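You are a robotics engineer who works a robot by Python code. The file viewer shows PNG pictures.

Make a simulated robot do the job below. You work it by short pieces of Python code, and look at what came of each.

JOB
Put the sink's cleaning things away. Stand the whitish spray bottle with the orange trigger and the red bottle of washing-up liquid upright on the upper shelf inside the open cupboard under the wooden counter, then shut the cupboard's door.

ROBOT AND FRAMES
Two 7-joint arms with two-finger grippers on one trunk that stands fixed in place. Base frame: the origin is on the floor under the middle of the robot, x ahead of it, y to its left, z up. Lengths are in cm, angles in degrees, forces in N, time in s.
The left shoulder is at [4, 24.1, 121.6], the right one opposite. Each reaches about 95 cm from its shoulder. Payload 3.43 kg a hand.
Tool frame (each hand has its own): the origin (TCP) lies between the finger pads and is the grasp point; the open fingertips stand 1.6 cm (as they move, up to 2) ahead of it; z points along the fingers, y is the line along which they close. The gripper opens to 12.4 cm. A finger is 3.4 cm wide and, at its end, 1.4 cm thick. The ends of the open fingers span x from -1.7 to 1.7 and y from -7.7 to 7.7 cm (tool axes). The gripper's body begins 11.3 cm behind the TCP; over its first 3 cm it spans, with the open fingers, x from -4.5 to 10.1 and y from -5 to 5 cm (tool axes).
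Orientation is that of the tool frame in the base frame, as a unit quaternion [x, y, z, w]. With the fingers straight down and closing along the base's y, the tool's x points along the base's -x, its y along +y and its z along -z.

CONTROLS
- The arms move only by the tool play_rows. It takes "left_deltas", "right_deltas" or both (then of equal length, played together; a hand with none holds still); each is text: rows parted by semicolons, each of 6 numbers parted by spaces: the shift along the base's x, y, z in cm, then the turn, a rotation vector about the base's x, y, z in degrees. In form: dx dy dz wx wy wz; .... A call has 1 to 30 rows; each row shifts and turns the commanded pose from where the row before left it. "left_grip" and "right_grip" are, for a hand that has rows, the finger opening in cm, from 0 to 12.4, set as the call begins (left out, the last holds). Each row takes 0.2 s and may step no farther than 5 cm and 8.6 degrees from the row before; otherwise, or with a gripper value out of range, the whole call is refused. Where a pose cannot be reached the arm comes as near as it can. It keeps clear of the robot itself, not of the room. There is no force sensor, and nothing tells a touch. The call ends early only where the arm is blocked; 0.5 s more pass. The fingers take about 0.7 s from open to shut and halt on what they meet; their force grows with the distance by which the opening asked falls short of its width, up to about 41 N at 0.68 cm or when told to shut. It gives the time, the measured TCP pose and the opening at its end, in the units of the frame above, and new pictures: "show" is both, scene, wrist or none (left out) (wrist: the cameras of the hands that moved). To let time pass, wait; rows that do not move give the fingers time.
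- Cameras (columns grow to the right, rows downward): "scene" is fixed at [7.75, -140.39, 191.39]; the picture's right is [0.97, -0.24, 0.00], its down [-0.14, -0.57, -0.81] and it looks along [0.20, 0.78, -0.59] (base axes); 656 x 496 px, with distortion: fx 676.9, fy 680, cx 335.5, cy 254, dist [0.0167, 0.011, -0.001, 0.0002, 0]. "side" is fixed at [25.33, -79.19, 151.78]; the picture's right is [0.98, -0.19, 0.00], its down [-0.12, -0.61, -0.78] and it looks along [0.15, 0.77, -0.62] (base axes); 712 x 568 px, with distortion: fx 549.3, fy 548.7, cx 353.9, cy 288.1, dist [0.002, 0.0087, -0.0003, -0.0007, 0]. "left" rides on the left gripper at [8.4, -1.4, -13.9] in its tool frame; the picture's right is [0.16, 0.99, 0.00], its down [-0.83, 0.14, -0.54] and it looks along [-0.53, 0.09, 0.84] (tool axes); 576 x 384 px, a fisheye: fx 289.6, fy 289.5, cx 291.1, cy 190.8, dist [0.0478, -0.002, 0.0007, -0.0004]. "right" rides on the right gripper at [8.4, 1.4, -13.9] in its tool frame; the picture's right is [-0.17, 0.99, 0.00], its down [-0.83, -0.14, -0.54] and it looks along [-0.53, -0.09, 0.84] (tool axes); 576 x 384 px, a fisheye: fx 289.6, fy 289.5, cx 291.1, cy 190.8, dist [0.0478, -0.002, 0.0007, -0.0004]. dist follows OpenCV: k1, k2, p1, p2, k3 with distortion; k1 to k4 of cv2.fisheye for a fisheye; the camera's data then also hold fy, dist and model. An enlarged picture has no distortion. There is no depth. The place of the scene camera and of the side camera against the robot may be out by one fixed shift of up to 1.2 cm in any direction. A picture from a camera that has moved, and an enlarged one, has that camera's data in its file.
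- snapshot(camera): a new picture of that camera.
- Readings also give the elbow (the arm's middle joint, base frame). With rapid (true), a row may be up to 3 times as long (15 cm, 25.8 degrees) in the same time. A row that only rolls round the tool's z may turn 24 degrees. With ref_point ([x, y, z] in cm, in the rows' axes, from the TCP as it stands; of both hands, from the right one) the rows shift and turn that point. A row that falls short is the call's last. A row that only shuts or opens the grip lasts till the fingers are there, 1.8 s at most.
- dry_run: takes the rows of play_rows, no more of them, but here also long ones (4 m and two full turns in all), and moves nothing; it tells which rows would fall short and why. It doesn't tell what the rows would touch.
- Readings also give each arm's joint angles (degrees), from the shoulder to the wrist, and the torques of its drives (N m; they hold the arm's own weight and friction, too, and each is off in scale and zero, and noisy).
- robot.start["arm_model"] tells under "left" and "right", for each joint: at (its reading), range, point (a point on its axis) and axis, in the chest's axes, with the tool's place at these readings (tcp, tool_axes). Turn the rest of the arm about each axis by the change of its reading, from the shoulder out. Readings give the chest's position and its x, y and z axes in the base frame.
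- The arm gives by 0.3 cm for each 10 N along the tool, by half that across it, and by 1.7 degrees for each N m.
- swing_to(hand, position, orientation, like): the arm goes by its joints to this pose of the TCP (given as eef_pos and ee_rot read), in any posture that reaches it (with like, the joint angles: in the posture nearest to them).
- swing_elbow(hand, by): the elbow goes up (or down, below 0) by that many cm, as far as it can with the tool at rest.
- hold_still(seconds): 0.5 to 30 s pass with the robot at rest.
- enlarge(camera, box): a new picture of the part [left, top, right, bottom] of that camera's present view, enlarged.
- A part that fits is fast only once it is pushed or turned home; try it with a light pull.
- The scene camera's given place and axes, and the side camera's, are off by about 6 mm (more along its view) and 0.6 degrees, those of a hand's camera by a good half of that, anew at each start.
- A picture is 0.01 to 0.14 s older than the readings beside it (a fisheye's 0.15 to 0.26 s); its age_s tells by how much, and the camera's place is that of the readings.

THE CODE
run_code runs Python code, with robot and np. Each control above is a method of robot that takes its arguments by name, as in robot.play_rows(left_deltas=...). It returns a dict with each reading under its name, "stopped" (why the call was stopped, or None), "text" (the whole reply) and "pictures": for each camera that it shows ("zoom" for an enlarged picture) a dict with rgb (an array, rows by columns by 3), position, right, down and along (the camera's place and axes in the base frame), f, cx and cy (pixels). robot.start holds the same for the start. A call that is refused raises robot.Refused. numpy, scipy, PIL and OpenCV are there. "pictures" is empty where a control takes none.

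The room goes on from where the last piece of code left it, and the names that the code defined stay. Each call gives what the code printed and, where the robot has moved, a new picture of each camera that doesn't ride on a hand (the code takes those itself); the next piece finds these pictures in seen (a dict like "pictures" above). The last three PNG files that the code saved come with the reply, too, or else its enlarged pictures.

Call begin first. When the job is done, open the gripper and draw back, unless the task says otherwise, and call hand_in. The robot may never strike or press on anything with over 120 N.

Request:
begin()

```text
The code runs in /workdir/runs/start0.
clock: 0.0
left_eef_pos: [30.77, 14.49, 119.86]
left_ee_rot: [0.0, 1.0, -0.001, 0.0]
left_finger_gap: 12.4
left_joint angles: [116.1, 42.5, -73.8, 127.9, -99.5, 129.1, -133.8]
left_joint torques: [16.31, -1.25, 6.06, -1.82, -0.17, -0.26, 0.1]
left_elbow: [29.84, 46.65, 135.31]
right_eef_pos: [31.5, -13.14, 124.82]
right_ee_rot: [0.001, 1.0, 0.002, -0.001]
right_finger_gap: 12.4
right_joint angles: [120.0, 38.2, -72.1, 119.9, -100.6, 136.0, -139.1]
right_joint torques: [20.34, -2.65, 7.69, -3.12, -0.23, 0.31, -0.02]
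right_elbow: [30.09, -44.75, 137.51]
chest position: [0.12, 0.08, 121.55]
chest axes: [[1.0, 0.0, 0.0], [0.0, 1.0, 0.0], [0.0, 0.0, 1.0]]
at 0 s; pictures: scene, side
```

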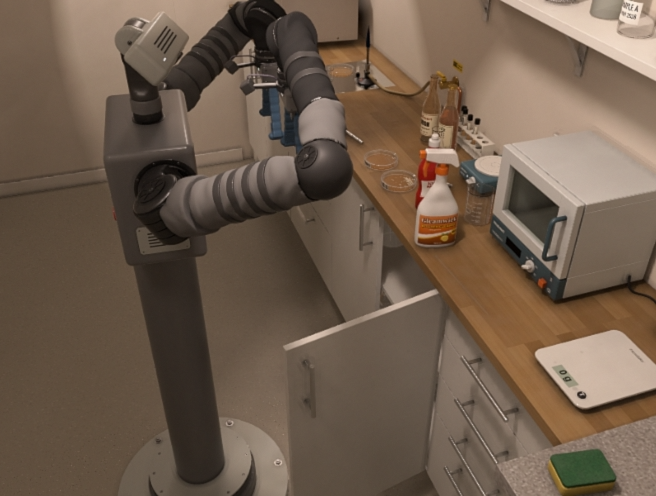

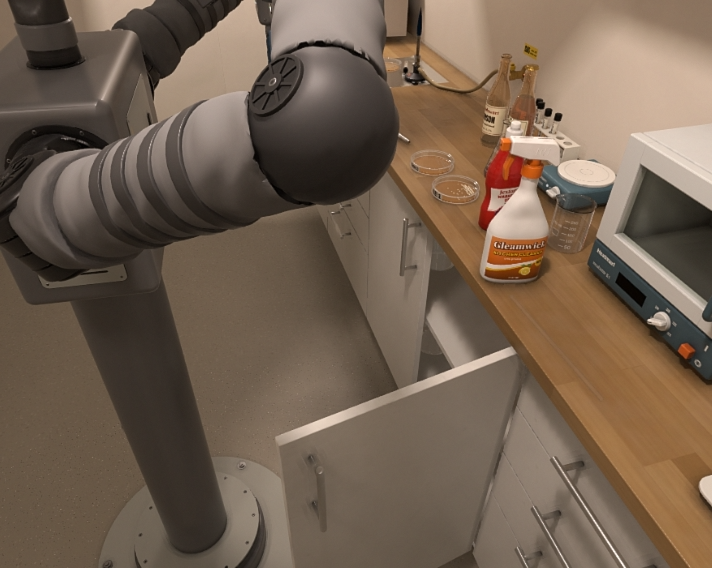

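```python
import json
print(robot.start.keys())
print(json.dumps(robot.start["arm_model"], default=str))
from PIL import Image
def save(p,name):
    Image.fromarray(np.asarray(p['rgb']).astype(np.uint8)).save(name)
for c in ['left','right']:
    r=robot.snapshot(camera=c)
    p=r['pictures'][c]
    print({k:v for k,v in p.items() if k!='rgb'})
    save(p,c+'.png')
for c,p in robot.start['pictures'].items():
    print(c,{k:v for k,v in p.items() if k!='rgb'})
```

```text
dict_keys(['stopped', 'text', 'clock', 'left_eef_pos', 'left_ee_rot', 'left_finger_gap', 'left_joint angles', 'left_joint torques', 'left_elbow', 'right_eef_pos', 'right_ee_rot', 'right_finger_gap', 'right_joint angles', 'right_joint torques', 'right_elbow', 'chest position', 'chest axes', 'pictures', 'arm_model'])
{"left": {"at": [116.13, 42.49, -73.85, 127.86, -99.48, 129.05, -133.79], "range": [[-66.0, 170.0], [-23.0, 147.0], [-147.0, 147.0], [2.0, 144.0], [-164.0, 164.0], [-164.0, 164.0], [-172.0, 172.0]], "point": [[4.0, 16.83, 0.0], [4.0, 24.12, 0.0], [11.27, 31.55, 3.57], [29.69, 46.65, 13.57], [31.74, 36.59, 17.77], [30.77, 14.56, 22.83], [30.76, 14.55, 17.33]], "axis": [[0.0, -1.0, 0.0], [-0.4404, 0.0, 0.8978], [-0.662, -0.6755, -0.3248], [0.5917, -0.2051, -0.7796], [0.0431, 0.9738, -0.2235], [0.6247, 0.6005, 0.4991], [0.0005, 0.0012, 1.0]], "slides": [false, false, false, false, false, false, false], "tcp": [30.75, 14.53, -1.67], "tool_axes": [[-1.0, -0.001, 0.0005], [-0.001, 1.0, -0.0012], [-0.0005, -0.0012, -1.0]]}, "right": {"at": [120.02, 38.22, -72.09, 119.91, -100.59, 135.95, -139.13], "range": [[-66.0, 170.0], [-23.0, 147.0], [-147.0, 147.0], [2.0, 144.0], [-164.0, 164.0], [-164.0, 164.0], [-172.0, 172.0]], "point": [[4.0, -16.84, 0.0], [4.0, -24.13, 0.0], [11.47, -30.92, 4.32], [30.03,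 -44.45, 16.15], [32.1, -34.78, 21.18], [31.4, -13.14, 27.74], [31.4, -13.13, 22.24]], "axis": [[0.0, -1.0, 0.0], [0.5003, 0.0, -0.8659], [0.6802, -0.6187, 0.393], [-0.6408, -0.2416, 0.7287], [-0.0306, 0.9565, 0.2902], [-0.5662, 0.6562, -0.4988], [-0.0007, 0.0015, -1.0]], "slides": [false, false, false, false, false, false, false], "tcp": [31.39, -13.1, 3.24], "tool_axes": [[-1.0, 0.0011, 0.0007], [0.0011, 1.0, 0.0015], [-0.0007, 0.0015, -1.0]]}}
{'position': array([ 22.56,  13.08, 133.75]), 'right': array([-1.669e-01,  9.860e-01,  4.000e-04]), 'down': array([0.8309, 0.1404, 0.5384]), 'along': array([ 0.5308,  0.0901, -0.8427]), 'f': 289.6, 'cx': 291.1, 'cy': 190.8, 'fy': 289.5, 'dist': array([ 0.0478, -0.002 ,  0.0007, -0.0004]), 'model': 'fisheye', 'age_s': 0.216}
{'position': array([ 23.12, -11.62, 138.77]), 'right': array([1.675e-01, 9.859e-01, 8.000e-04]), 'down': array([ 0.8315, -0.1416,  0.5372]), 'along': array([ 0.5297, -0.0892, -0.8434]), 'f': 289.6, 'cx': 291.1, 'cy': 190.8, 'fy': 289.5, 'dist': array([ 0.0478, -0.002 ,  0.0007, -0.0004]), 'model': 'fisheye', 'age_s': 0.21}
scene {'position': array([   7.75, -140.39,  191.39]), 'right': array([ 0.9698, -0.244 ,  0.    ]), 'down': array([-0.1444, -0.5737, -0.8063]), 'along': array([ 0.1967,  0.7819, -0.5916]), 'f': 676.9, 'cx': 335.5, 'cy': 254.0, 'fy': 680.0, 'dist': array([ 0.0167,  0.011 , -0.001 ,  0.0002,  0.    ]), 'model': 'radial', 'age_s': 0.109}
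right {'position': array([ 23.12, -11.62, 138.77]), 'right': array([1.675e-01, 9.859e-01, 8.000e-04]), 'down': array([ 0.8315, -0.1416,  0.5372]), 'along': array([ 0.5297, -0.0892, -0.8434]), 'f': 289.6, 'cx': 291.1, 'cy': 190.8, 'fy': 289.5, 'dist': array([ 0.0478, -0.002 ,  0.0007, -0.0004]), 'model': 'fisheye', 'age_s': 0.21}
left {'position': array([ 22.56,  13.08, 133.75]), 'right': array([-1.669e-01,  9.860e-01,  4.000e-04]), 'down': array([0.8309, 0.1404, 0.5384]), 'along': array([ 0.5308,  0.0901, -0.8427]), 'f': 289.6, 'cx': 291.1, 'cy': 190.8, 'fy': 289.5, 'dist': array([ 0.0478, -0.002 ,  0.0007, -0.0004]), 'model': 'fisheye', 'age_s': 0.216}
side {'position': array([ 25.33, -79.19, 151.78]), 'right': array([ 0.9824, -0.1867,  0.    ]), 'down': array([-0.1157, -0.6089, -0.7848]), 'along': array([ 0.1465,  0.771 , -0.6198]), 'f': 549.3, 'cx': 353.9, 'cy': 288.1, 'fy': 548.7, 'dist': array([ 0.002 ,  0.0087, -0.0003, -0.0007,  0.    ]), 'model': 'radial', 'age_s': 0.109}
at 0 s; pictures: left.png, right.png
```

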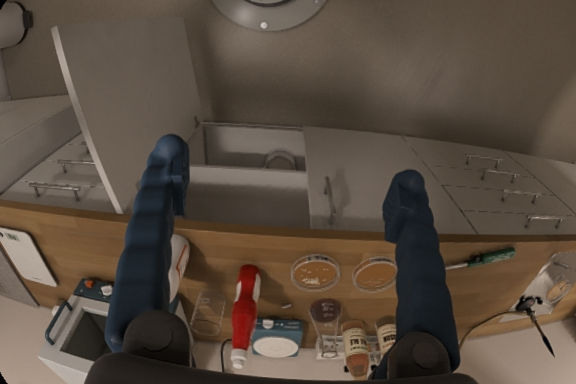

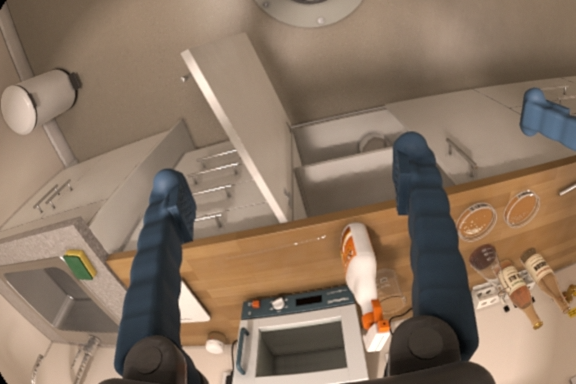

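```python
import cv2
from scipy.spatial.transform import Rotation as Rot
def K_of(p): return np.array([[p['f'],0,p['cx']],[0,p.get('fy',p['f']),p['cy']],[0,0,1.]])
def Rc(p): return np.array([p['right'],p['down'],p['along']],float)
def ray(p,uv):
    pts=np.array(uv,float).reshape(1,1,2)
    m=p.get('model')
    if m=='fisheye':
        # own inversion
        x=(uv[0]-p['cx'])/p['f']; y=(uv[1]-p['cy'])/p['fy']; td=np.hypot(x,y); k=p['dist']; t=td
        for _ in range(20):
            f=t*(1+k[0]*t**2+k[1]*t**4+k[2]*t**6+k[3]*t**8)-td
            df=1+3*k[0]*t**2+5*k[1]*t**4+7*k[2]*t**6+9*k[3]*t**8
            t-=f/df
        d=np.array([np.sin(t)*x/max(td,1e-9),np.sin(t)*y/max(td,1e-9),np.cos(t)])
    else:
        dist=np.array(p['dist'],float) if p.get('dist') is not None else np.zeros(5)
        n=cv2.undistortPoints(pts,K_of(p),dist)[0,0]; d=np.array([n[0],n[1],1.])
    d=Rc(p).T@d
    return np.array(p['position'],float), d/np.linalg.norm(d)
def proj(p,X):
    X=np.atleast_2d(np.array(X,float))
    c=(X-np.array(p['position']))@Rc(p).T
    if p.get('model')=='fisheye':
        r=np.hypot(c[:,0],c[:,1]); t=np.arctan2(r,c[:,2]); k=p['dist']
        td=t*(1+k[0]*t**2+k[1]*t**4+k[2]*t**6+k[3]*t**8)
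        return np.stack([p['cx']+p['f']*td*c[:,0]/np.maximum(r,1e-9),p['cy']+p['fy']*td*c[:,1]/np.maximum(r,1e-9)],1)
    dist=np.array(p['dist'],float) if p.get('dist') is not None else np.zeros(5)
    return cv2.projectPoints(c.reshape(-1,1,3),np.zeros(3),np.zeros(3),K_of(p),dist)[0].reshape(-1,2)
def tri(obs):
    A=np.zeros((3,3));b=np.zeros(3);rs=[]
    for p,uv in obs:
        o,d=ray(p,uv);M=np.eye(3)-np.outer(d,d);A+=M;b+=M@o;rs.append((o,M))
    X=np.linalg.solve(A,b)
    return X.round(2),[round(float(np.linalg.norm(M@(X-o))),2) for o,M in rs]
def onplane(p,uv,ax,val):
    o,d=ray(p,uv);t=(val-o[ax])/d[ax];return (o+t*d).round(2)
def snap(c): return robot.snapshot(camera=c)['pictures'][c]
def zoom(c,box,name=None):
    p=robot.enlarge(camera=c,box=box)['pictures']['zoom']
    if name: save(p,name)
    return p
P0=robot.start['pictures']
z1=zoom('side',[440,90,620,300],'z1.png')
z2=zoom('scene',[370,110,530,270],'z2.png')
z3=zoom('left',[130,100,370,380],'z3.png')
print({k:v for k,v in z1.items() if k!='rgb'},z1['rgb'].shape)
print({k:v for k,v in z3.items() if k!='rgb'},z3['rgb'].shape)
```

```text
{'position': array([ 25.33, -79.19, 151.78]), 'right': array([ 0.9824, -0.1867,  0.    ]), 'down': array([-0.1157, -0.6089, -0.7848]), 'along': array([ 0.1465,  0.771 , -0.6198]), 'f': 1492.2, 'cx': -122.5, 'cy': 538.4, 'age_s': 0.109} (571, 712, 3)
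{'position': array([ 22.56,  13.08, 133.75]), 'right': array([-1.669e-01,  9.860e-01,  4.000e-04]), 'down': array([0.8309, 0.1404, 0.5384]), 'along': array([ 0.5308,  0.0901, -0.8427]), 'f': 483.8, 'cx': 382.6, 'cy': 171.8, 'age_s': 0.216} (576, 576, 3)
at 0 s; pictures: z1.png, z2.png, z3.png
```

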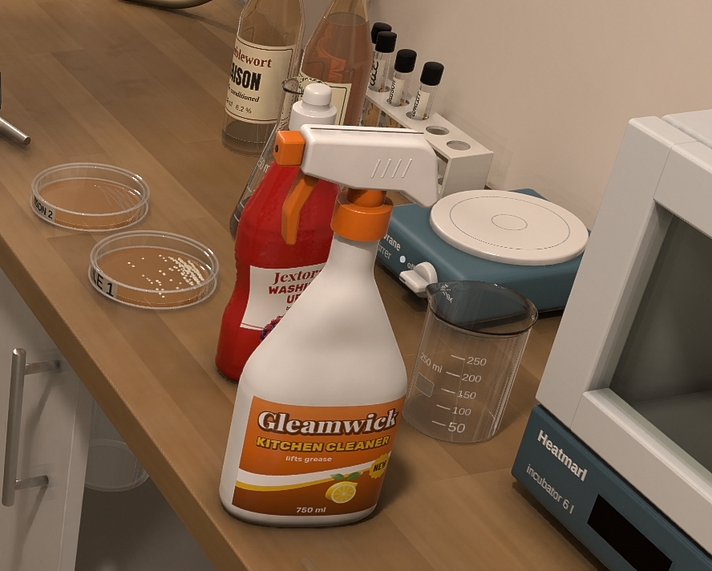

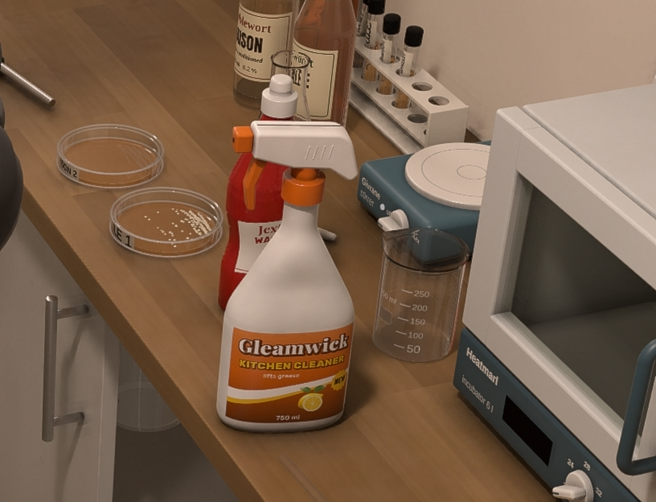

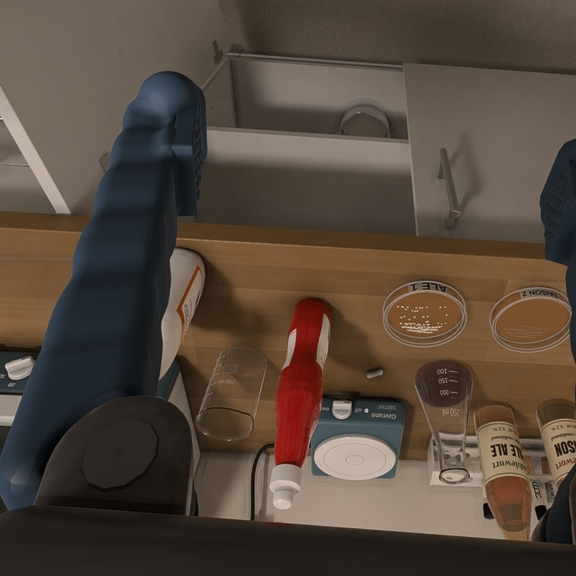

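```python
print('red cap',tri([(z1,(317,89)),(z2,(281,79)),(z3,(283,503))]))
print('ale1 dish',tri([(z1,(154,260)),(z2,(166,213)),(z3,(425,318))]))
print('stirrer',tri([(z1,(509,223)),(z3,(353,461))]))
z4=zoom('side',[260,200,560,568],'z4.png')
z5=zoom('right',[160,10,440,360],'z5.png')
z6=zoom('scene',[270,190,520,496],'z6.png')
```

```text
red cap (array([ 73.31,  12.05, 111.88]), [0.92, 1.55, 0.66])
ale1 dish (array([69.08, 26.26, 91.76]), [1.14, 1.65, 0.61])
stirrer (array([97.14, 21.25, 96.27]), [0.04, 0.04])
at 0 s; pictures: z4.png, z5.png, z6.png
```

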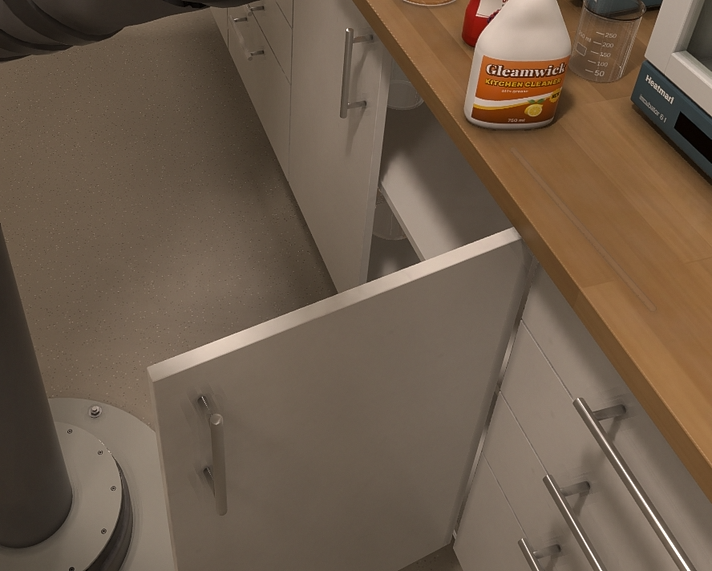

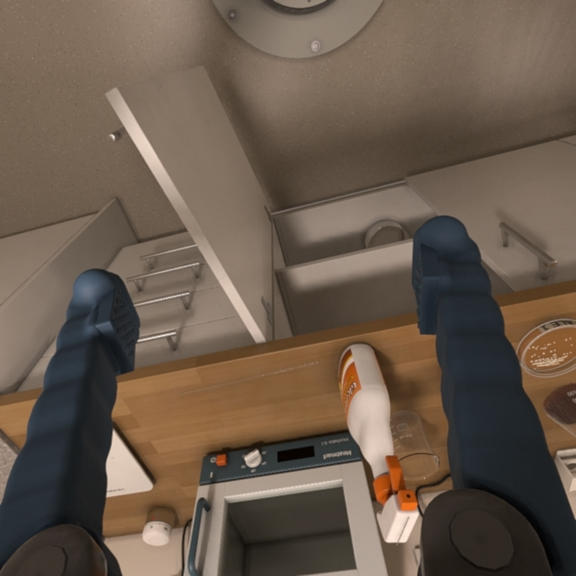

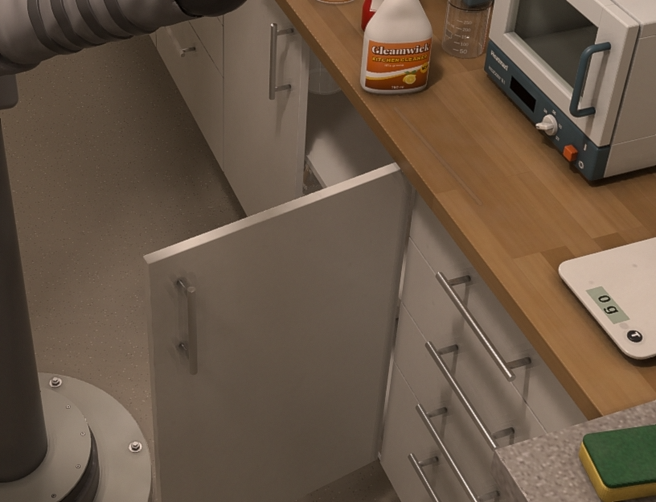

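```python
print('door outer top',tri([(z4,(152,380)),(z6,(148,263)),(z5,(107,94))]))
print('door inner top',tri([(z4,(148,368)),(z6,(144,256)),(z5,(117,88))]))
print('handle top',tri([(z4,(217,420)),(z6,(191,290)),(z5,(113,137))]))
print('spray nozzle',tri([(z1,(281,148)),(z2,(236,140)),(z5,(406,498))]))
for z in (86,88,90):
    print(z,'hinge top',onplane(z4,(521,237),2,z),onplane(z6,(399,169),2,z),onplane(z5,(260,341),2,z))
for z in (89,90,91):
    print(z,'counter edge',onplane(z3,(300,247),2,z),onplane(z3,(520,258),2,z),onplane(z5,(300,347),2,z),onplane(z5,(150,378),2,z), onplane(z1,(230,540),2,z),onplane(z1,(50,290),2,z))
print('shelf front left', tri([(z4,(381,186)),(z3,(408,141))]))
print('shelf front right', tri([(z5,(278,271)),(z3,(207,130))]))
print('floor front right', tri([(z5,(271,213)),(z3,(232,54))]))
print('floor front left', tri([(z5,(406,179)),(z3,(403,65))]))
print('tub', tri([(z5,(385,221)),(z3,(365,105))]))
print('n handle top', tri([(z5,(549,262)),(z3,(457,214)),(z4,(349,31))]))
```

```text
door outer top (array([ 23.73, -31.62,  85.73]), [0.92, 0.86, 0.29])
door inner top (array([ 23.42, -30.2 ,  85.73]), [0.89, 0.83, 0.21])
handle top (array([ 29.02, -34.29,  81.89]), [0.91, 0.84, 0.22])
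spray nozzle (array([ 62.98,  -4.64, 115.8 ]), [0.78, 1.31, 0.56])
86 hinge top [ 64.47 -19.73  86.  ] [ 63.13 -22.75  86.  ] [ 64.26 -20.42  86.  ]
88 hinge top [ 63.28 -21.53  88.  ] [ 62.08 -24.99  88.  ] [ 62.7  -20.08  88.  ]
90 hinge top [ 62.09 -23.34  90.  ] [ 61.03 -27.22  90.  ] [ 61.14 -19.75  90.  ]
89 counter edge [63.15  9.75 89.  ] [60.4  36.76 89.  ] [ 64.27 -13.65  89.  ] [ 66.76 -40.31  89.  ] [63.61 -5.73 89.  ] [61.18 30.   89.  ]
90 counter edge [62.24  9.83 90.  ] [59.56 36.23 90.  ] [ 63.44 -13.61  90.  ] [ 65.89 -39.74  90.  ] [63.  -6.9 90. ] [60.61 28.26 90.  ]
91 counter edge [61.33  9.9  91.  ] [58.71 35.7  91.  ] [ 62.61 -13.57  91.  ] [ 65.01 -39.16  91.  ] [62.39 -8.07 91.  ] [60.04 26.52 91.  ]
shelf front left (array([64.92, 25.1 , 54.28]), [0.13, 0.13])
shelf front right (array([ 80.45, -18.66,  33.01]), [0.85, 0.85])
floor front right (array([ 70.27, -19.09,   9.2 ]), [0.89, 0.89])
floor front left (array([64.52, 25.57, 13.49]), [0.58, 0.58])
tub (array([75.01, 17.39, 19.06]), [0.32, 0.32])
n handle top (array([58.48, 28.41, 83.64]), [0.92, 0.68, 0.34])
at 0 s; pictures: none, as the robot has not moved
```

```python
S=dict(robot.start)
def upd(r):
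    for k,v in r.items():
        if k not in('pictures',): S[k]=v
    return r
def pose(h): return np.array(S[h+'_eef_pos'],float),Rot.from_quat(S[h+'_ee_rot'])
R0=Rot.from_quat([0,1,0,0])
def ori(tilt,yaw=0,roll=0):
    # tilt: degrees below horizontal; yaw about z; camera below at roll 0
    return Rot.from_euler('z',yaw,degrees=True)*Rot.from_euler('y',-(90-tilt),degrees=True)*R0*Rot.from_euler('z',roll,degrees=True)
def rows_between(p0,r0,p1,r1,step=3.0,ang=6.0):
    dp=np.array(p1,float)-p0; rv=(r1*r0.inv()).as_rotvec(degrees=True)
    n=int(max(1,np.ceil(np.linalg.norm(dp)/step),np.ceil(np.linalg.norm(rv)/ang)))
    return [np.r_[dp/n,rv/n]]*n
def fmt(rows): return '; '.join(' '.join('%.4f'%v for v in r) for r in rows)
def status(h):
    p,r=pose(h); z=r.as_matrix()[:,2]
    print(h,'t',S['clock'],'pos',p,'tilt %.1f yaw %.1f'%(np.degrees(np.arcsin(-z[2])),np.degrees(np.arctan2(z[1],z[0]))),'y_z %.3f'%r.as_matrix()[2,1],'gap',S[h+'_finger_gap'],'elbow',S[h+'_elbow'],'q',S[h+'_joint angles'],'tq',S[h+'_joint torques'],'stopped',S['stopped'])
def plan(h,wps,step=3.0,ang=6.0):
    p,r=pose(h);rows=[]
    for (p1,r1) in wps:
        r1=r if r1 is None else r1
        rows+=rows_between(p,r,p1,r1,step,ang);p,r=np.array(p1,float),r1
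    return rows
def go(h,wps,step=3.0,ang=6.0,grip=None):
    rows=plan(h,wps,step,ang)
    for i in range(0,len(rows),30):
        kw={h+'_deltas':fmt(rows[i:i+30])}
        if grip is not None: kw[h+'_grip']=grip
        r=upd(robot.play_rows(**kw))
        if r['stopped']: print('STOPPED',r['text']);break
    status(h);return r
def dry(h,wps,step=400,ang=170):
    rows=plan(h,wps,step,ang)
    r=robot.dry_run(**{h+'_deltas':fmt(rows)});print(r['text']);return r
def grip(h,g,n=1):
    r=upd(robot.play_rows(**{h+'_deltas':fmt([np.zeros(6)]*n),h+'_grip':g}));status(h);return r
AM=robot.start['arm_model'];CH=np.array(robot.start['chest position'])
def fk(h,q):
    m=AM[h];R=np.eye(3);t=np.zeros(3);pts=[]
    for i in range(7):
        a=np.array(m['axis'][i]);a=a/np.linalg.norm(a);p=np.array(m['point'][i])
        pts.append(R@p+t+CH)
        Ri=Rot.from_rotvec(a*np.radians(q[i]-m['at'][i])).as_matrix()
        t=R@(p-Ri@p)+t;R=R@Ri
    return R@np.array(m['tcp'])+t+CH,R@np.array(m['tool_axes']).T,np.array(pts)
r=dry('left',[((42,14,108),ori(35,5)),((42,10,75),ori(30,5)),((72,10,66),ori(30,5))])
print(r.keys())
```

```text
left hand would fall short: row 1, 2, 3 (row 1: joint 4 at its end (1 is at the shoulder); short by 8.1 cm and 28.0 degrees; another posture of the arm reaches the last pose)
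dict_keys(['stopped', 'text', 'left hand would fall short', 'pictures'])
at 0 s; pictures: scene, side
```

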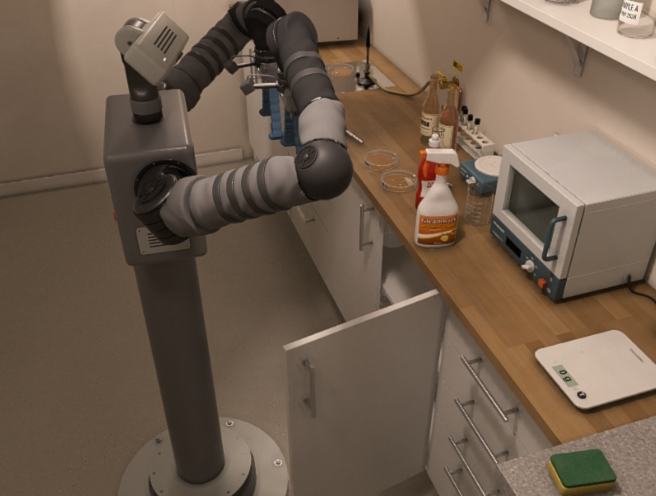

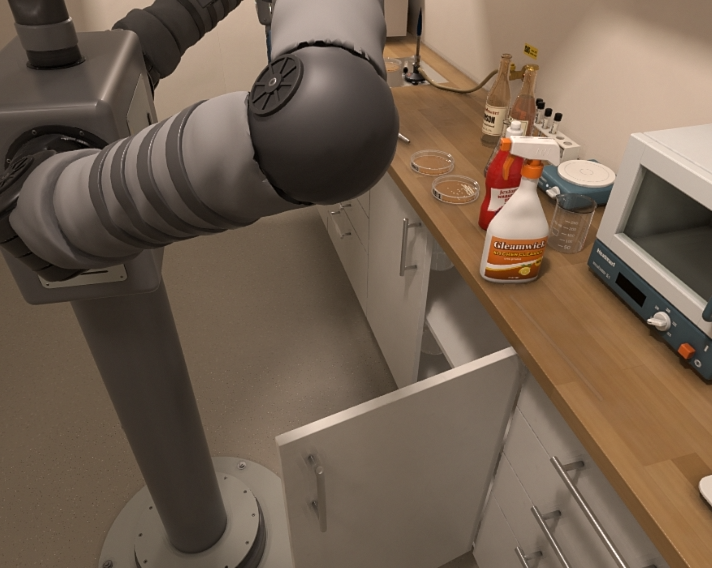

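```python
from scipy.optimize import least_squares
def ik(h,p,r,q0,w=0.002):
    rg=np.array(AM[h]['range']);Rt=r.as_matrix()
    def f(q):
        t,R,_=fk(h,q)
        return np.r_[t-p,Rot.from_matrix(R@Rt.T).as_rotvec(degrees=True)*0.5,w*(q-q0)]
    s=least_squares(f,np.clip(q0,rg[:,0]+.1,rg[:,1]-.1),bounds=(rg[:,0],rg[:,1]))
    return s.x,np.linalg.norm(s.fun[:6])
r=dry('left',[((42,14,95),ori(65,5)),((42,10,75),ori(30,5))])
r=dry('left',[((42,14,95),ori(65,5)),((42,10,75),ori(30,5)),((72,10,66),ori(30,5))])
r=dry('left',[((42,14,95),ori(65,5)),((50,12,100),ori(30,0)),((72,12,100),ori(30,0))])
q=np.array(S['left_joint angles'])
for p,rr in [((42,14,95),ori(65,5)),((42,10,75),ori(30,5)),((72,10,66),ori(30,5))]:
    q,e=ik('left',np.array(p),rr,q);print(q.round(),round(e,2),fk('left',q)[2][[3,5]].round())
```

```text
left hand would fall short: row 2 (row 2: joint 3, 5 at its end (1 is at the shoulder); short by 13.8 cm and 24.0 degrees; another posture of the arm reaches the last pose)
left hand would fall short: row 2, 3 (row 2: joint 3, 5 at its end (1 is at the shoulder); short by 13.8 cm and 24.0 degrees; another posture of the arm reaches the last pose)
left hand would fall short: row 2, 3 (row 2: joint 3, 4, 5 at its end (1 is at the shoulder); short by 3.3 cm and 13.0 degrees; another posture of the arm reaches the last pose)
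[  90.   42.  -99.  140. -157.  110. -111.] 0.0 [[ 34.  46. 121.]
 [ 32.  13. 117.]]
[  95.  -17. -147.  117. -164.  105.  -50.] 9.73 [[ 39.  12. 122.]
 [ 25.  -1.  95.]]
[  67.   -6. -147.   40. -164.   48.  -64.] 3.9 [[ 36.  19. 105.]
 [ 54.   6.  80.]]
at 0 s; pictures: scene, side
```

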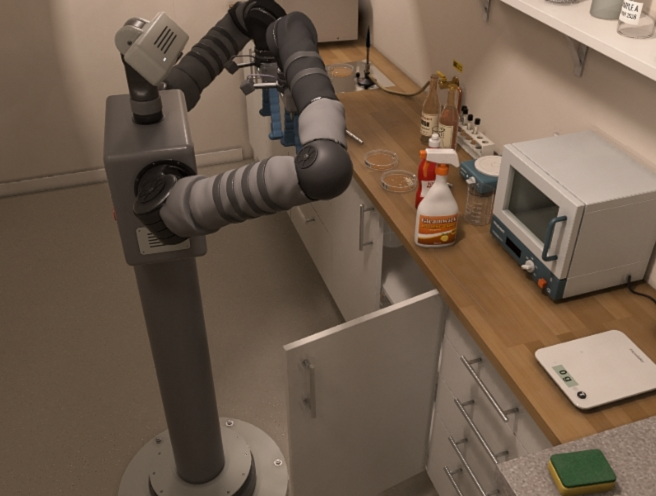

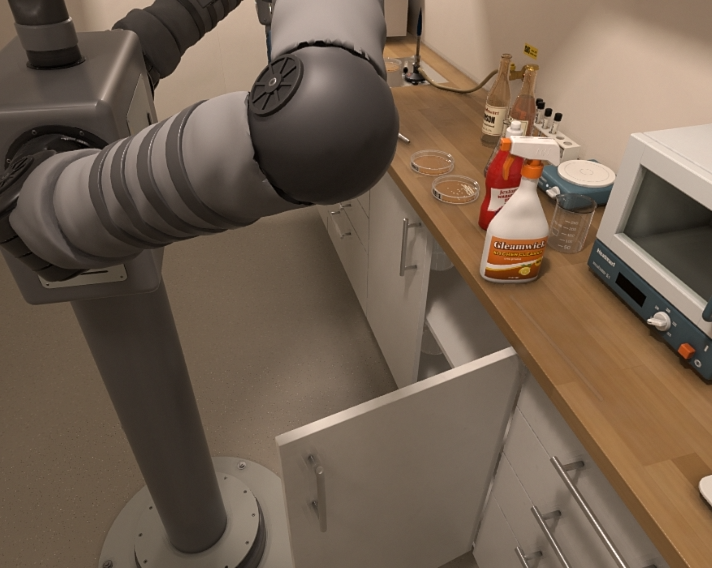

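```python
rng=np.random.default_rng(0)
def margin(h,q):
    rg=np.array(AM[h]['range']);return np.minimum(q-rg[:,0],rg[:,1]-q).min()
def sols(h,p,r,n=40):
    rg=np.array(AM[h]['range']);out=[]
    for i in range(n):
        q0=rng.uniform(rg[:,0],rg[:,1])
        q,e=ik(h,np.array(p,float),r,q0,w=0.0005)
        if e<0.1: out.append(q)
    return out
import time
t=time.time()
for p,rr in [((50,10,68),ori(30,0))]:
    ss=sols('left',p,rr,50)
    ss.sort(key=lambda q:(np.sign(q[5]),fk('left',q)[2][3][2]))
    for q in ss: print(q.round(),round(margin('left',q)),fk('left',q)[2][3].round())
print(time.time()-t)
```

```text
[ -3.  16. -42.  99. -28. -56.  81.] 39 [ 4. 32. 86.]
[  4.  22. -54.  99. -24. -65.  93.] 45 [ 9. 36. 87.]
[-18. -18.  -6.  99. -19. -26.  14.] 5 [-4. 13. 88.]
[ 10.  25. -62.  99. -20. -70. 101.] 45 [11. 37. 88.]
[-18. -23.  -1.  99. -11. -24.  -1.] 0 [-4. 10. 89.]
[-18. -23.  -1.  99. -11. -24.  -1.] 0 [-4. 10. 89.]
[-18. -23.  -1.  99. -11. -24.  -1.] 0 [-4. 10. 89.]
[ 18.  29. -73.  99. -15. -77. 111.] 45 [15. 39. 90.]
[ 26.  30. -83.  99. -10. -82. 120.] 45 [19. 40. 92.]
[ 35.  30. -96.  99.  -3. -88. 130.] 42 [23. 40. 94.]
[  45.   28. -109.   99.    4.  -93.  141.] 31 [27. 39. 97.]
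[  50.   26. -116.   99.    9.  -96.  147.] 25 [29. 38. 99.]
[  56.   23. -124.   99.   14.  -98.  154.] 18 [ 32.  36. 101.]
[  -4.   15.  -41.   99.  122.   55. -130.] 38 [ 4. 32. 86.]
[ -15.   -5.  -18.   99.  132.   35. -155.] 17 [-3. 20. 86.]
[ -17.  -12.  -12.   99.  139.   30. -166.] 6 [-3. 16. 87.]
[-18. -21.  -3.  99. 154.  25. 172.] 0 [-4. 11. 88.]
[-18. -23.  -1.  99. 157.  24. 167.] 0 [-4. 10. 89.]
[-18. -23.  -1.  99. 157.  24. 167.] 0 [-4. 10. 89.]
[  15.   28.  -69.   99.  122.   74. -114.] 42 [14. 39. 89.]
[  70.    9. -147.   99.  146.  103.  -66.] 0 [ 38.  28. 107.]
16.558815956115723
at 0 s; pictures: none, as the robot has not moved
```

```python
def follow(h,q,wps,verbose=True):
    q=np.array(q,float);t,R,_=fk(h,q);p,r=t,Rot.from_matrix(R);worst=999;we=0
    rg=np.array(AM[h]['range']);mid=rg.mean(1)
    for p1,r1 in wps:
        for row in rows_between(p,r,p1,r1,4,8):
            p=p+row[:3];r=Rot.from_rotvec(row[3:],degrees=True)*r
            q,e=ik(h,p,r,q,0.002);worst=min(worst,margin(h,q));we=max(we,e)
        if verbose: print(np.round(p1),q.round(),'err %.2f margin %.0f'%(we,worst),'elbow',fk(h,q)[2][3].round(),'wrist',fk(h,q)[2][5].round())
        worst=999;we=0
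    return q
path=[((50,10,100),ori(30,0)),((73,12,100),ori(30,0)),((52,-4,102),ori(30,0)),((68,-4,100),ori(30,0)),((50,-4,102),ori(30,0)),((50,0,68),ori(30,0)),((74,0,66),ori(30,0))]
for q0 in ([10,25,-62,99,-20,-70,101],[15,28,-69,99,122,74,-114]):
    follow('left',q0,path);print()
```

```text
[ 50  10 100] [  17.   11.  -39.  140.   24. -123.   76.] err 0.00 margin 4 elbow [17. 29. 88.] wrist [ 29.  10. 112.]
[ 73  12 100] [ 42.  14. -36.  99.  27. -91.  65.] err 0.00 margin 10 elbow [30. 32. 96.] wrist [ 52.  12. 112.]
[ 52  -4 102] [  25.   -8.  -50.  122.   12. -126.   80.] err 0.00 margin 15 elbow [21. 16. 90.] wrist [ 31.  -4. 114.]
[ 68  -4 100] [  42.   -3.  -46.   95.   16. -102.   77.] err 0.00 margin 16 elbow [30. 20. 96.] wrist [ 47.  -4. 112.]
[ 50  -4 102] [  22.   -9.  -51.  125.   11. -128.   79.] err 0.00 margin 14 elbow [19. 16. 89.] wrist [ 29.  -4. 114.]
[50  0 68] [ 18.  14. -72.  90. -16. -81. 109.] err 0.00 margin 19 elbow [16. 30. 87.] wrist [29.  0. 80.]
[74  0 66] [ 45.  -8. -76.  26. -20. -40. 111.] err 0.00 margin 15 elbow [30. 16. 97.] wrist [53.  0. 78.]

[ 50  10 100] [  39.   29.  -60.  140.  126.  133. -166.] err 0.00 margin 4 elbow [26. 39. 97.] wrist [ 29.  10. 112.]
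[ 73  12 100] [  45.   19.  -42.   99.  157.   90. -162.] err 0.00 margin 7 elbow [31. 34. 98.] wrist [ 52.  12. 112.]
[ 52  -4 102] [  52.    8.  -72.  122.  115.  147. -170.] err 0.00 margin 2 elbow [ 34.  26. 100.] wrist [ 31.  -4. 114.]
[ 68  -4 100] [  49.    3.  -55.   95.  140.  104. -157.] err 0.00 margin 6 elbow [33. 23. 99.] wrist [ 47.  -4. 112.]
[ 50  -4 102] [  56.    8.  -76.  125.  111.  156. -172.] err 0.00 margin 0 elbow [ 35.  26. 102.] wrist [ 29.  -4. 114.]
[50  0 68] [  29.   16.  -87.   90.  122.   89. -111.] err 0.00 margin 8 elbow [22. 31. 90.] wrist [29. -0. 80.]
[74  0 66] [ 45.  -8. -77.  26. 140.  40. -89.] err 0.00 margin 15 elbow [30. 16. 97.] wrist [53. -0. 78.]
at 0 s; pictures: none, as the robot has not moved
```

```python
def sweep(h,q0,q1,n=10):
    for s in np.linspace(0,1,n+1):
        q=np.array(q0)*(1-s)+np.array(q1)*s;t,R,pts=fk(h,q)
        print('%.1f'%s,'tcp',t.round(),'z',R[:,2].round(2),'elbow',pts[3].round(),'wrist',pts[5].round())
qs=np.array(S['left_joint angles'])
for p,rr,q0 in [((36,22,90),ori(55,0),[10,25,-62,120,-20,-100,101]),((36,26,95),ori(70,0),[40,45,-80,130,0,-130,130])]:
    q,e=ik('left',np.array(p,float),rr,np.array(q0,float));print(q.round(),e)
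    sweep('left',qs,q)
```

```text
[  62.   58.  -90.  144.   66. -106.  122.] 5.9494427707451205
0.0 tcp [ 31.  15. 120.] z [-0. -0. -1.] elbow [ 30.  47. 135.] wrist [ 31.  15. 144.]
0.1 tcp [ 29.   9. 117.] z [-0.17 -0.25 -0.95] elbow [ 30.  48. 132.] wrist [ 33.  15. 141.]
0.2 tcp [ 26.   3. 118.] z [-0.35 -0.51 -0.78] elbow [ 31.  48. 130.] wrist [ 34.  16. 137.]
0.3 tcp [ 24.  -2. 121.] z [-0.44 -0.75 -0.5 ] elbow [ 31.  49. 127.] wrist [ 35.  16. 133.]
0.4 tcp [ 27.  -5. 124.] z [-0.35 -0.92 -0.18] elbow [ 30.  50. 124.] wrist [ 36.  17. 129.]
0.5 tcp [ 33.  -7. 126.] z [-0.09 -1.    0.04] elbow [ 30.  50. 122.] wrist [ 35.  18. 125.]
0.6 tcp [ 41.  -5. 123.] z [ 0.26 -0.96  0.07] elbow [ 29.  51. 119.] wrist [ 35.  18. 121.]
0.7 tcp [ 48.  -1. 115.] z [ 0.56 -0.82 -0.1 ] elbow [ 28.  52. 117.] wrist [ 34.  19. 118.]
0.8 tcp [ 50.   5. 105.] z [ 0.71 -0.58 -0.39] elbow [ 27.  52. 115.] wrist [ 32.  20. 114.]
0.9 tcp [47. 13. 95.] z [ 0.67 -0.29 -0.69] elbow [ 25.  53. 113.] wrist [ 31.  20. 111.]
1.0 tcp [41. 21. 87.] z [ 0.5   0.02 -0.86] elbow [ 24.  54. 111.] wrist [ 28.  21. 109.]
[  76.   70.  -83.  144.  100. -104.  107.] 3.081843126607635
0.0 tcp [ 31.  15. 120.] z [-0. -0. -1.] elbow [ 30.  47. 135.] wrist [ 31.  15. 144.]
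0.1 tcp [ 27.  10. 119.] z [-0.2  -0.26 -0.95] elbow [ 30.  48. 133.] wrist [ 32.  16. 142.]
0.2 tcp [ 24.   4. 121.] z [-0.39 -0.53 -0.75] elbow [ 29.  49. 131.] wrist [ 33.  17. 139.]
0.3 tcp [ 23.  -0. 126.] z [-0.46 -0.77 -0.43] elbow [ 29.  51. 129.] wrist [ 34.  19. 136.]
0.4 tcp [ 26.  -3. 131.] z [-0.34 -0.93 -0.1 ] elbow [ 28.  52. 127.] wrist [ 35.  20. 134.]
0.5 tcp [ 34.  -3. 134.] z [-0.04 -0.99  0.12] elbow [ 27.  53. 125.] wrist [ 35.  21. 131.]
0.6 tcp [ 43.  -1. 131.] z [ 0.33 -0.94  0.11] elbow [ 26.  54. 123.] wrist [ 35.  22. 128.]
0.7 tcp [ 49.   4. 123.] z [ 0.62 -0.78 -0.11] elbow [ 24.  55. 121.] wrist [ 34.  23. 125.]
0.8 tcp [ 51.  11. 112.] z [ 0.7  -0.55 -0.46] elbow [ 23.  56. 120.] wrist [ 34.  24. 123.]
0.9 tcp [ 46.  19. 101.] z [ 0.56 -0.28 -0.78] elbow [ 21.  57. 119.] wrist [ 33.  25. 120.]
1.0 tcp [38. 26. 95.] z [ 0.28 -0.01 -0.96] elbow [ 19.  57. 118.] wrist [ 32.  26. 118.]
at 0 s; pictures: none, as the robot has not moved
```

```python
dry('right',[((22,-40,120),R0)])
dry('left',[((32,30,112),R0)])
follow('right',S['right_joint angles'],[((22,-40,120),R0)])
follow('right',S['right_joint angles'],[((22,-40,120),R0),((15,-48,100),R0)])
follow('left',S['left_joint angles'],[((32,30,112),R0)])
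```

```text
right hand would fall short: row 1 (row 1: joint 1, 7 at its end (1 is at the shoulder); short by 7.2 cm and 0.0 degrees; another posture of the arm reaches the last pose)
every row is in reach
[ 22 -40 120] [ 170.   82. -122.  140. -107.  148. -172.] err 6.20 margin 0 elbow [  7. -60. 129.] wrist [ 22. -34. 143.]
[ 22 -40 120] [ 170.   82. -122.  140. -107.  148. -172.] err 6.20 margin 0 elbow [  7. -60. 129.] wrist [ 22. -34. 143.]
[ 15 -48 100] [  16.  141.  -56.  144.  -90.   46. -172.] err 11.90 margin 0 elbow [ -2. -49. 148.] wrist [ 19. -48. 122.]
[ 32  30 112] [ 114.   73.  -85.  136. -112.  130. -161.] err 0.00 margin 8 elbow [ 17.  58. 127.] wrist [ 32.  30. 137.]
at 0 s; pictures: scene, side
```

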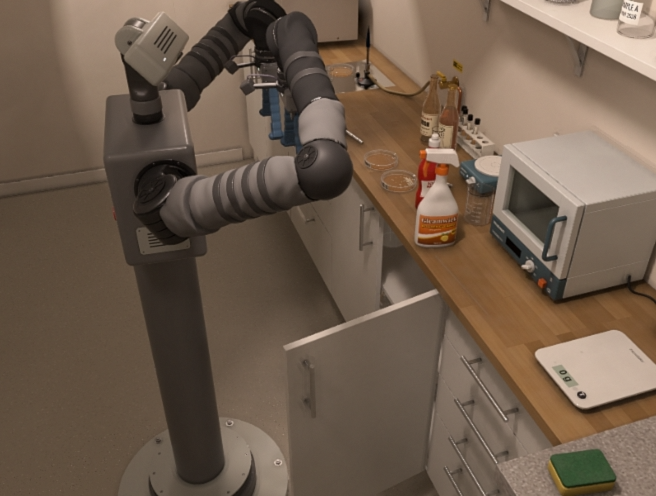

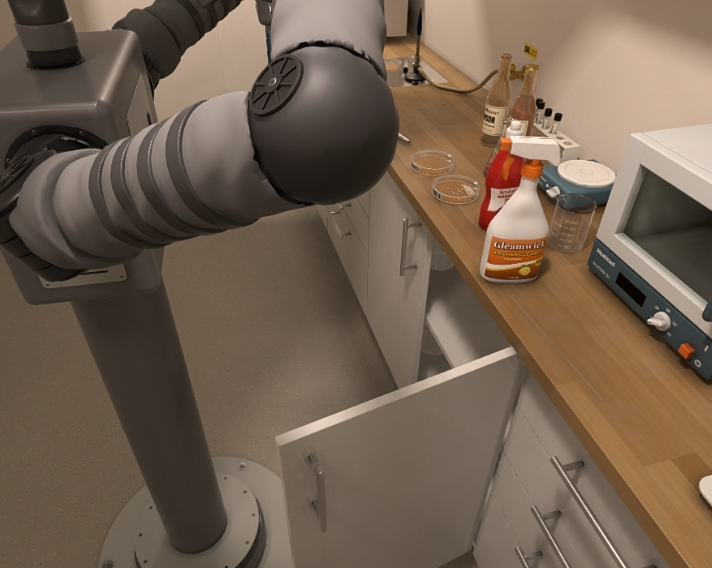

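```python
w=[((36,-32,112),ori(90,-25)),((28,-50,102),ori(90,-55)),((12,-54,85),ori(90,-80))]
dry('right',w)
follow('right',S['right_joint angles'],w)
```

```text
every row is in reach
[ 36 -32 112] [ 111.   72.  -86.  129. -118.  132. -144.] err 0.00 margin 15 elbow [ 17. -58. 127.] wrist [ 36. -32. 137.]
[ 28 -50 102] [ 105.  107.  -93.  129. -131.  127. -147.] err 0.00 margin 12 elbow [ -3. -60. 119.] wrist [ 28. -50. 127.]
[ 12 -54  85] [ 106.  140. -118.  134. -144.  104. -135.] err 0.00 margin 7 elbow [-21. -49. 113.] wrist [ 12. -54. 110.]
at 0 s; pictures: scene, side
```

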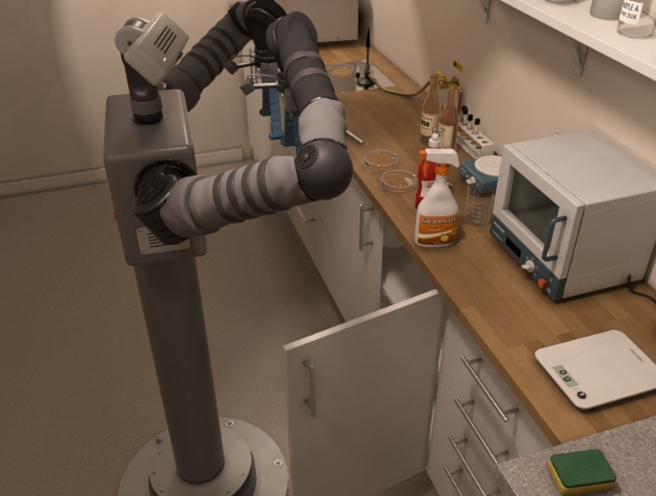

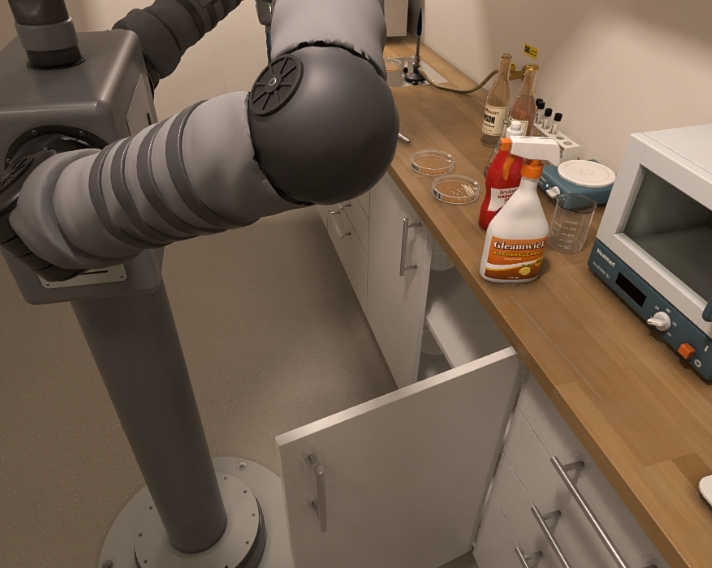

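```python
go('right',[((36,-32,112),ori(90,-25))])
pr1=snap('right');save(pr1,'a.png')
go('right',[((28,-50,102),ori(90,-55)),((14,-52,95),ori(90,-75))])
pr2=snap('right');save(pr2,'b.png')
```

```text
right t 2.4 pos [ 35.86 -32.15 111.71] tilt 89.9 yaw -12.4 y_z 0.000 gap 12.4 elbow [17.09, -58.11, 126.8] q [111.4, 72.2, -86.2, 128.8, -117.5, 131.7, -143.9] tq [16.48, -4.86, 8.65, -1.59, -0.18, 0.27, -0.06] stopped None
right t 5.7 pos [ 14.26 -51.6   95.05] tilt 89.9 yaw -127.5 y_z -0.002 gap 12.4 elbow [-19.1, -52.14, 115.66] q [103.4, 134.8, -99.4, 141.0, -137.1, 120.5, -139.6] tq [-7.89, -4.19, 8.46, 0.93, -0.32, 0.37, 0.01] stopped None
at 6 s; pictures: scene, side, a.png, b.png
```

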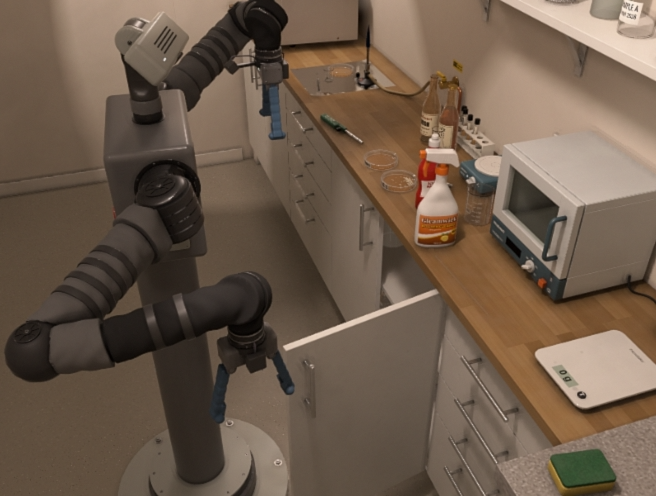

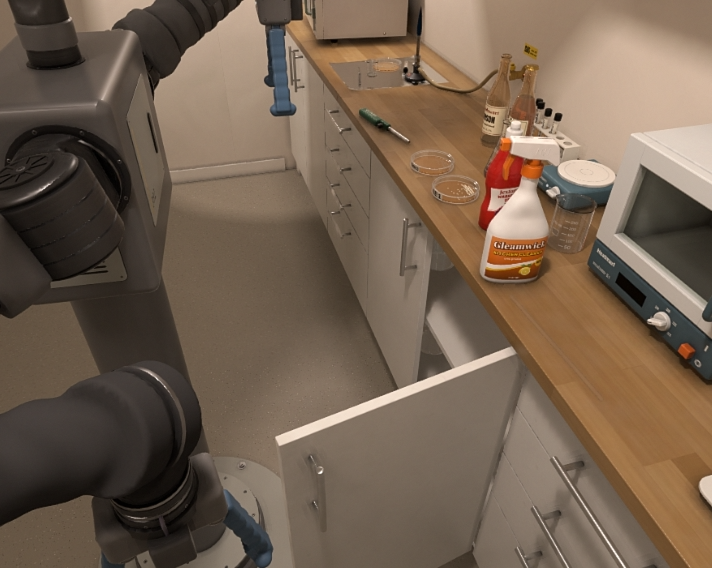

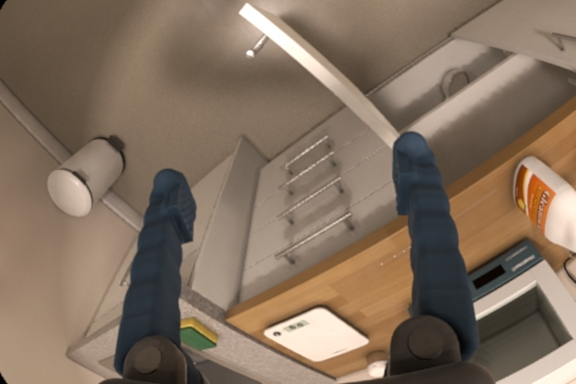

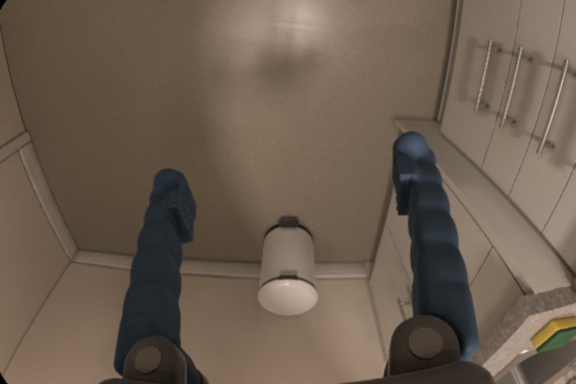

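```python
qs=np.array(S['left_joint angles'])
for p,rr,q0 in [((38,12,84),ori(50,0),[20,30,-70,120,0,-100,110]),((36,10,80),ori(55,0),[30,35,-80,120,0,-100,120])]:
    q,e=ik('left',np.array(p,float),rr,np.array(q0,float));print(q.round(),e)
    sweep('left',qs,q)
```

```text
[  11.   31.  -57.  142.   35. -126.  104.] 0.0012298922361957483
0.0 tcp [ 31.  15. 120.] z [ 0. -0. -1.] elbow [ 30.  47. 135.] wrist [ 31.  15. 144.]
0.1 tcp [ 29.   7. 116.] z [-0.17 -0.29 -0.94] elbow [ 32.  46. 130.] wrist [ 33.  14. 140.]
0.2 tcp [ 26.  -1. 117.] z [-0.37 -0.59 -0.72] elbow [ 34.  46. 125.] wrist [ 35.  14. 134.]
0.3 tcp [ 24.  -7. 121.] z [-0.46 -0.81 -0.36] elbow [ 34.  45. 120.] wrist [ 35.  13. 129.]
0.4 tcp [ 27. -10. 126.] z [-0.36 -0.93  0.05] elbow [ 34.  44. 114.] wrist [ 35.  13. 125.]
0.5 tcp [ 33. -11. 128.] z [-0.05 -0.94  0.34] elbow [ 32.  44. 109.] wrist [ 35.  12. 120.]
0.6 tcp [ 42.  -9. 125.] z [ 0.36 -0.85  0.39] elbow [ 30.  43. 104.] wrist [ 33.  12. 115.]
0.7 tcp [ 48.  -5. 116.] z [ 0.7  -0.69  0.19] elbow [27. 43. 99.] wrist [ 31.  12. 112.]
0.8 tcp [ 50.   0. 104.] z [ 0.86 -0.48 -0.16] elbow [22. 42. 95.] wrist [ 28.  12. 108.]
0.9 tcp [46.  6. 92.] z [ 0.82 -0.24 -0.52] elbow [17. 42. 92.] wrist [ 25.  12. 105.]
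1.0 tcp [38. 12. 84.] z [ 0.64 -0.   -0.77] elbow [12. 41. 90.] wrist [ 22.  12. 103.]
[  19.   33.  -70.  137.   41. -127.  117.] 0.0013428193012348967
0.0 tcp [ 31.  15. 120.] z [ 0. -0. -1.] elbow [ 30.  47. 135.] wrist [ 31.  15. 144.]
0.1 tcp [ 29.   7. 116.] z [-0.17 -0.28 -0.94] elbow [ 32.  46. 131.] wrist [ 34.  14. 139.]
0.2 tcp [ 26.  -1. 116.] z [-0.37 -0.57 -0.73] elbow [ 34.  46. 126.] wrist [ 35.  13. 134.]
0.3 tcp [ 25.  -7. 120.] z [-0.46 -0.8  -0.38] elbow [ 34.  45. 121.] wrist [ 36.  13. 129.]
0.4 tcp [ 28. -11. 124.] z [-0.34 -0.94 -0.  ] elbow [ 34.  45. 116.] wrist [ 36.  12. 124.]
0.5 tcp [ 35. -12. 125.] z [-0.03 -0.97  0.25] elbow [ 33.  44. 111.] wrist [ 36.  12. 119.]
0.6 tcp [ 43. -10. 120.] z [ 0.36 -0.89  0.26] elbow [ 31.  44. 106.] wrist [ 34.  11. 114.]
0.7 tcp [ 48.  -7. 111.] z [ 0.68 -0.73  0.04] elbow [ 28.  43. 101.] wrist [ 32.  11. 110.]
0.8 tcp [49. -2. 98.] z [ 0.8  -0.51 -0.3 ] elbow [25. 43. 97.] wrist [ 29.  11. 106.]
0.9 tcp [44.  4. 87.] z [ 0.74 -0.26 -0.62] elbow [21. 42. 94.] wrist [ 26.  10. 103.]
1.0 tcp [36. 10. 80.] z [ 0.57 -0.   -0.82] elbow [16. 42. 91.] wrist [ 22.  10. 100.]
at 6 s; pictures: none, as the robot has not moved
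```

```python
def swing(h,p,r,like):
    try:
        res=upd(robot.swing_to(hand=h,position=[float(v) for v in p],orientation=[float(v) for v in r.as_quat()],like=[float(v) for v in like]))
        status(h);return True
    except robot.Refused as e:
        print('refused',e);return False
ok=swing('left',(38,12,84),ori(50,0),[11,31,-57,142,35,-126,104])
if ok:
    pl1=snap('left');save(pl1,'a.png')
```

```text
left t 12.0 pos [38.1  11.93 84.05] tilt 50.0 yaw -0.1 y_z -0.003 gap 12.4 elbow [13.09, 41.74, 90.59] q [13.4, 32.7, -58.9, 142.0, 37.0, -126.4, 107.4] tq [8.92, 2.27, 3.54, 10.4, -0.69, -0.51, 0.17] stopped None
at 12 s; pictures: scene, side, a.png
```

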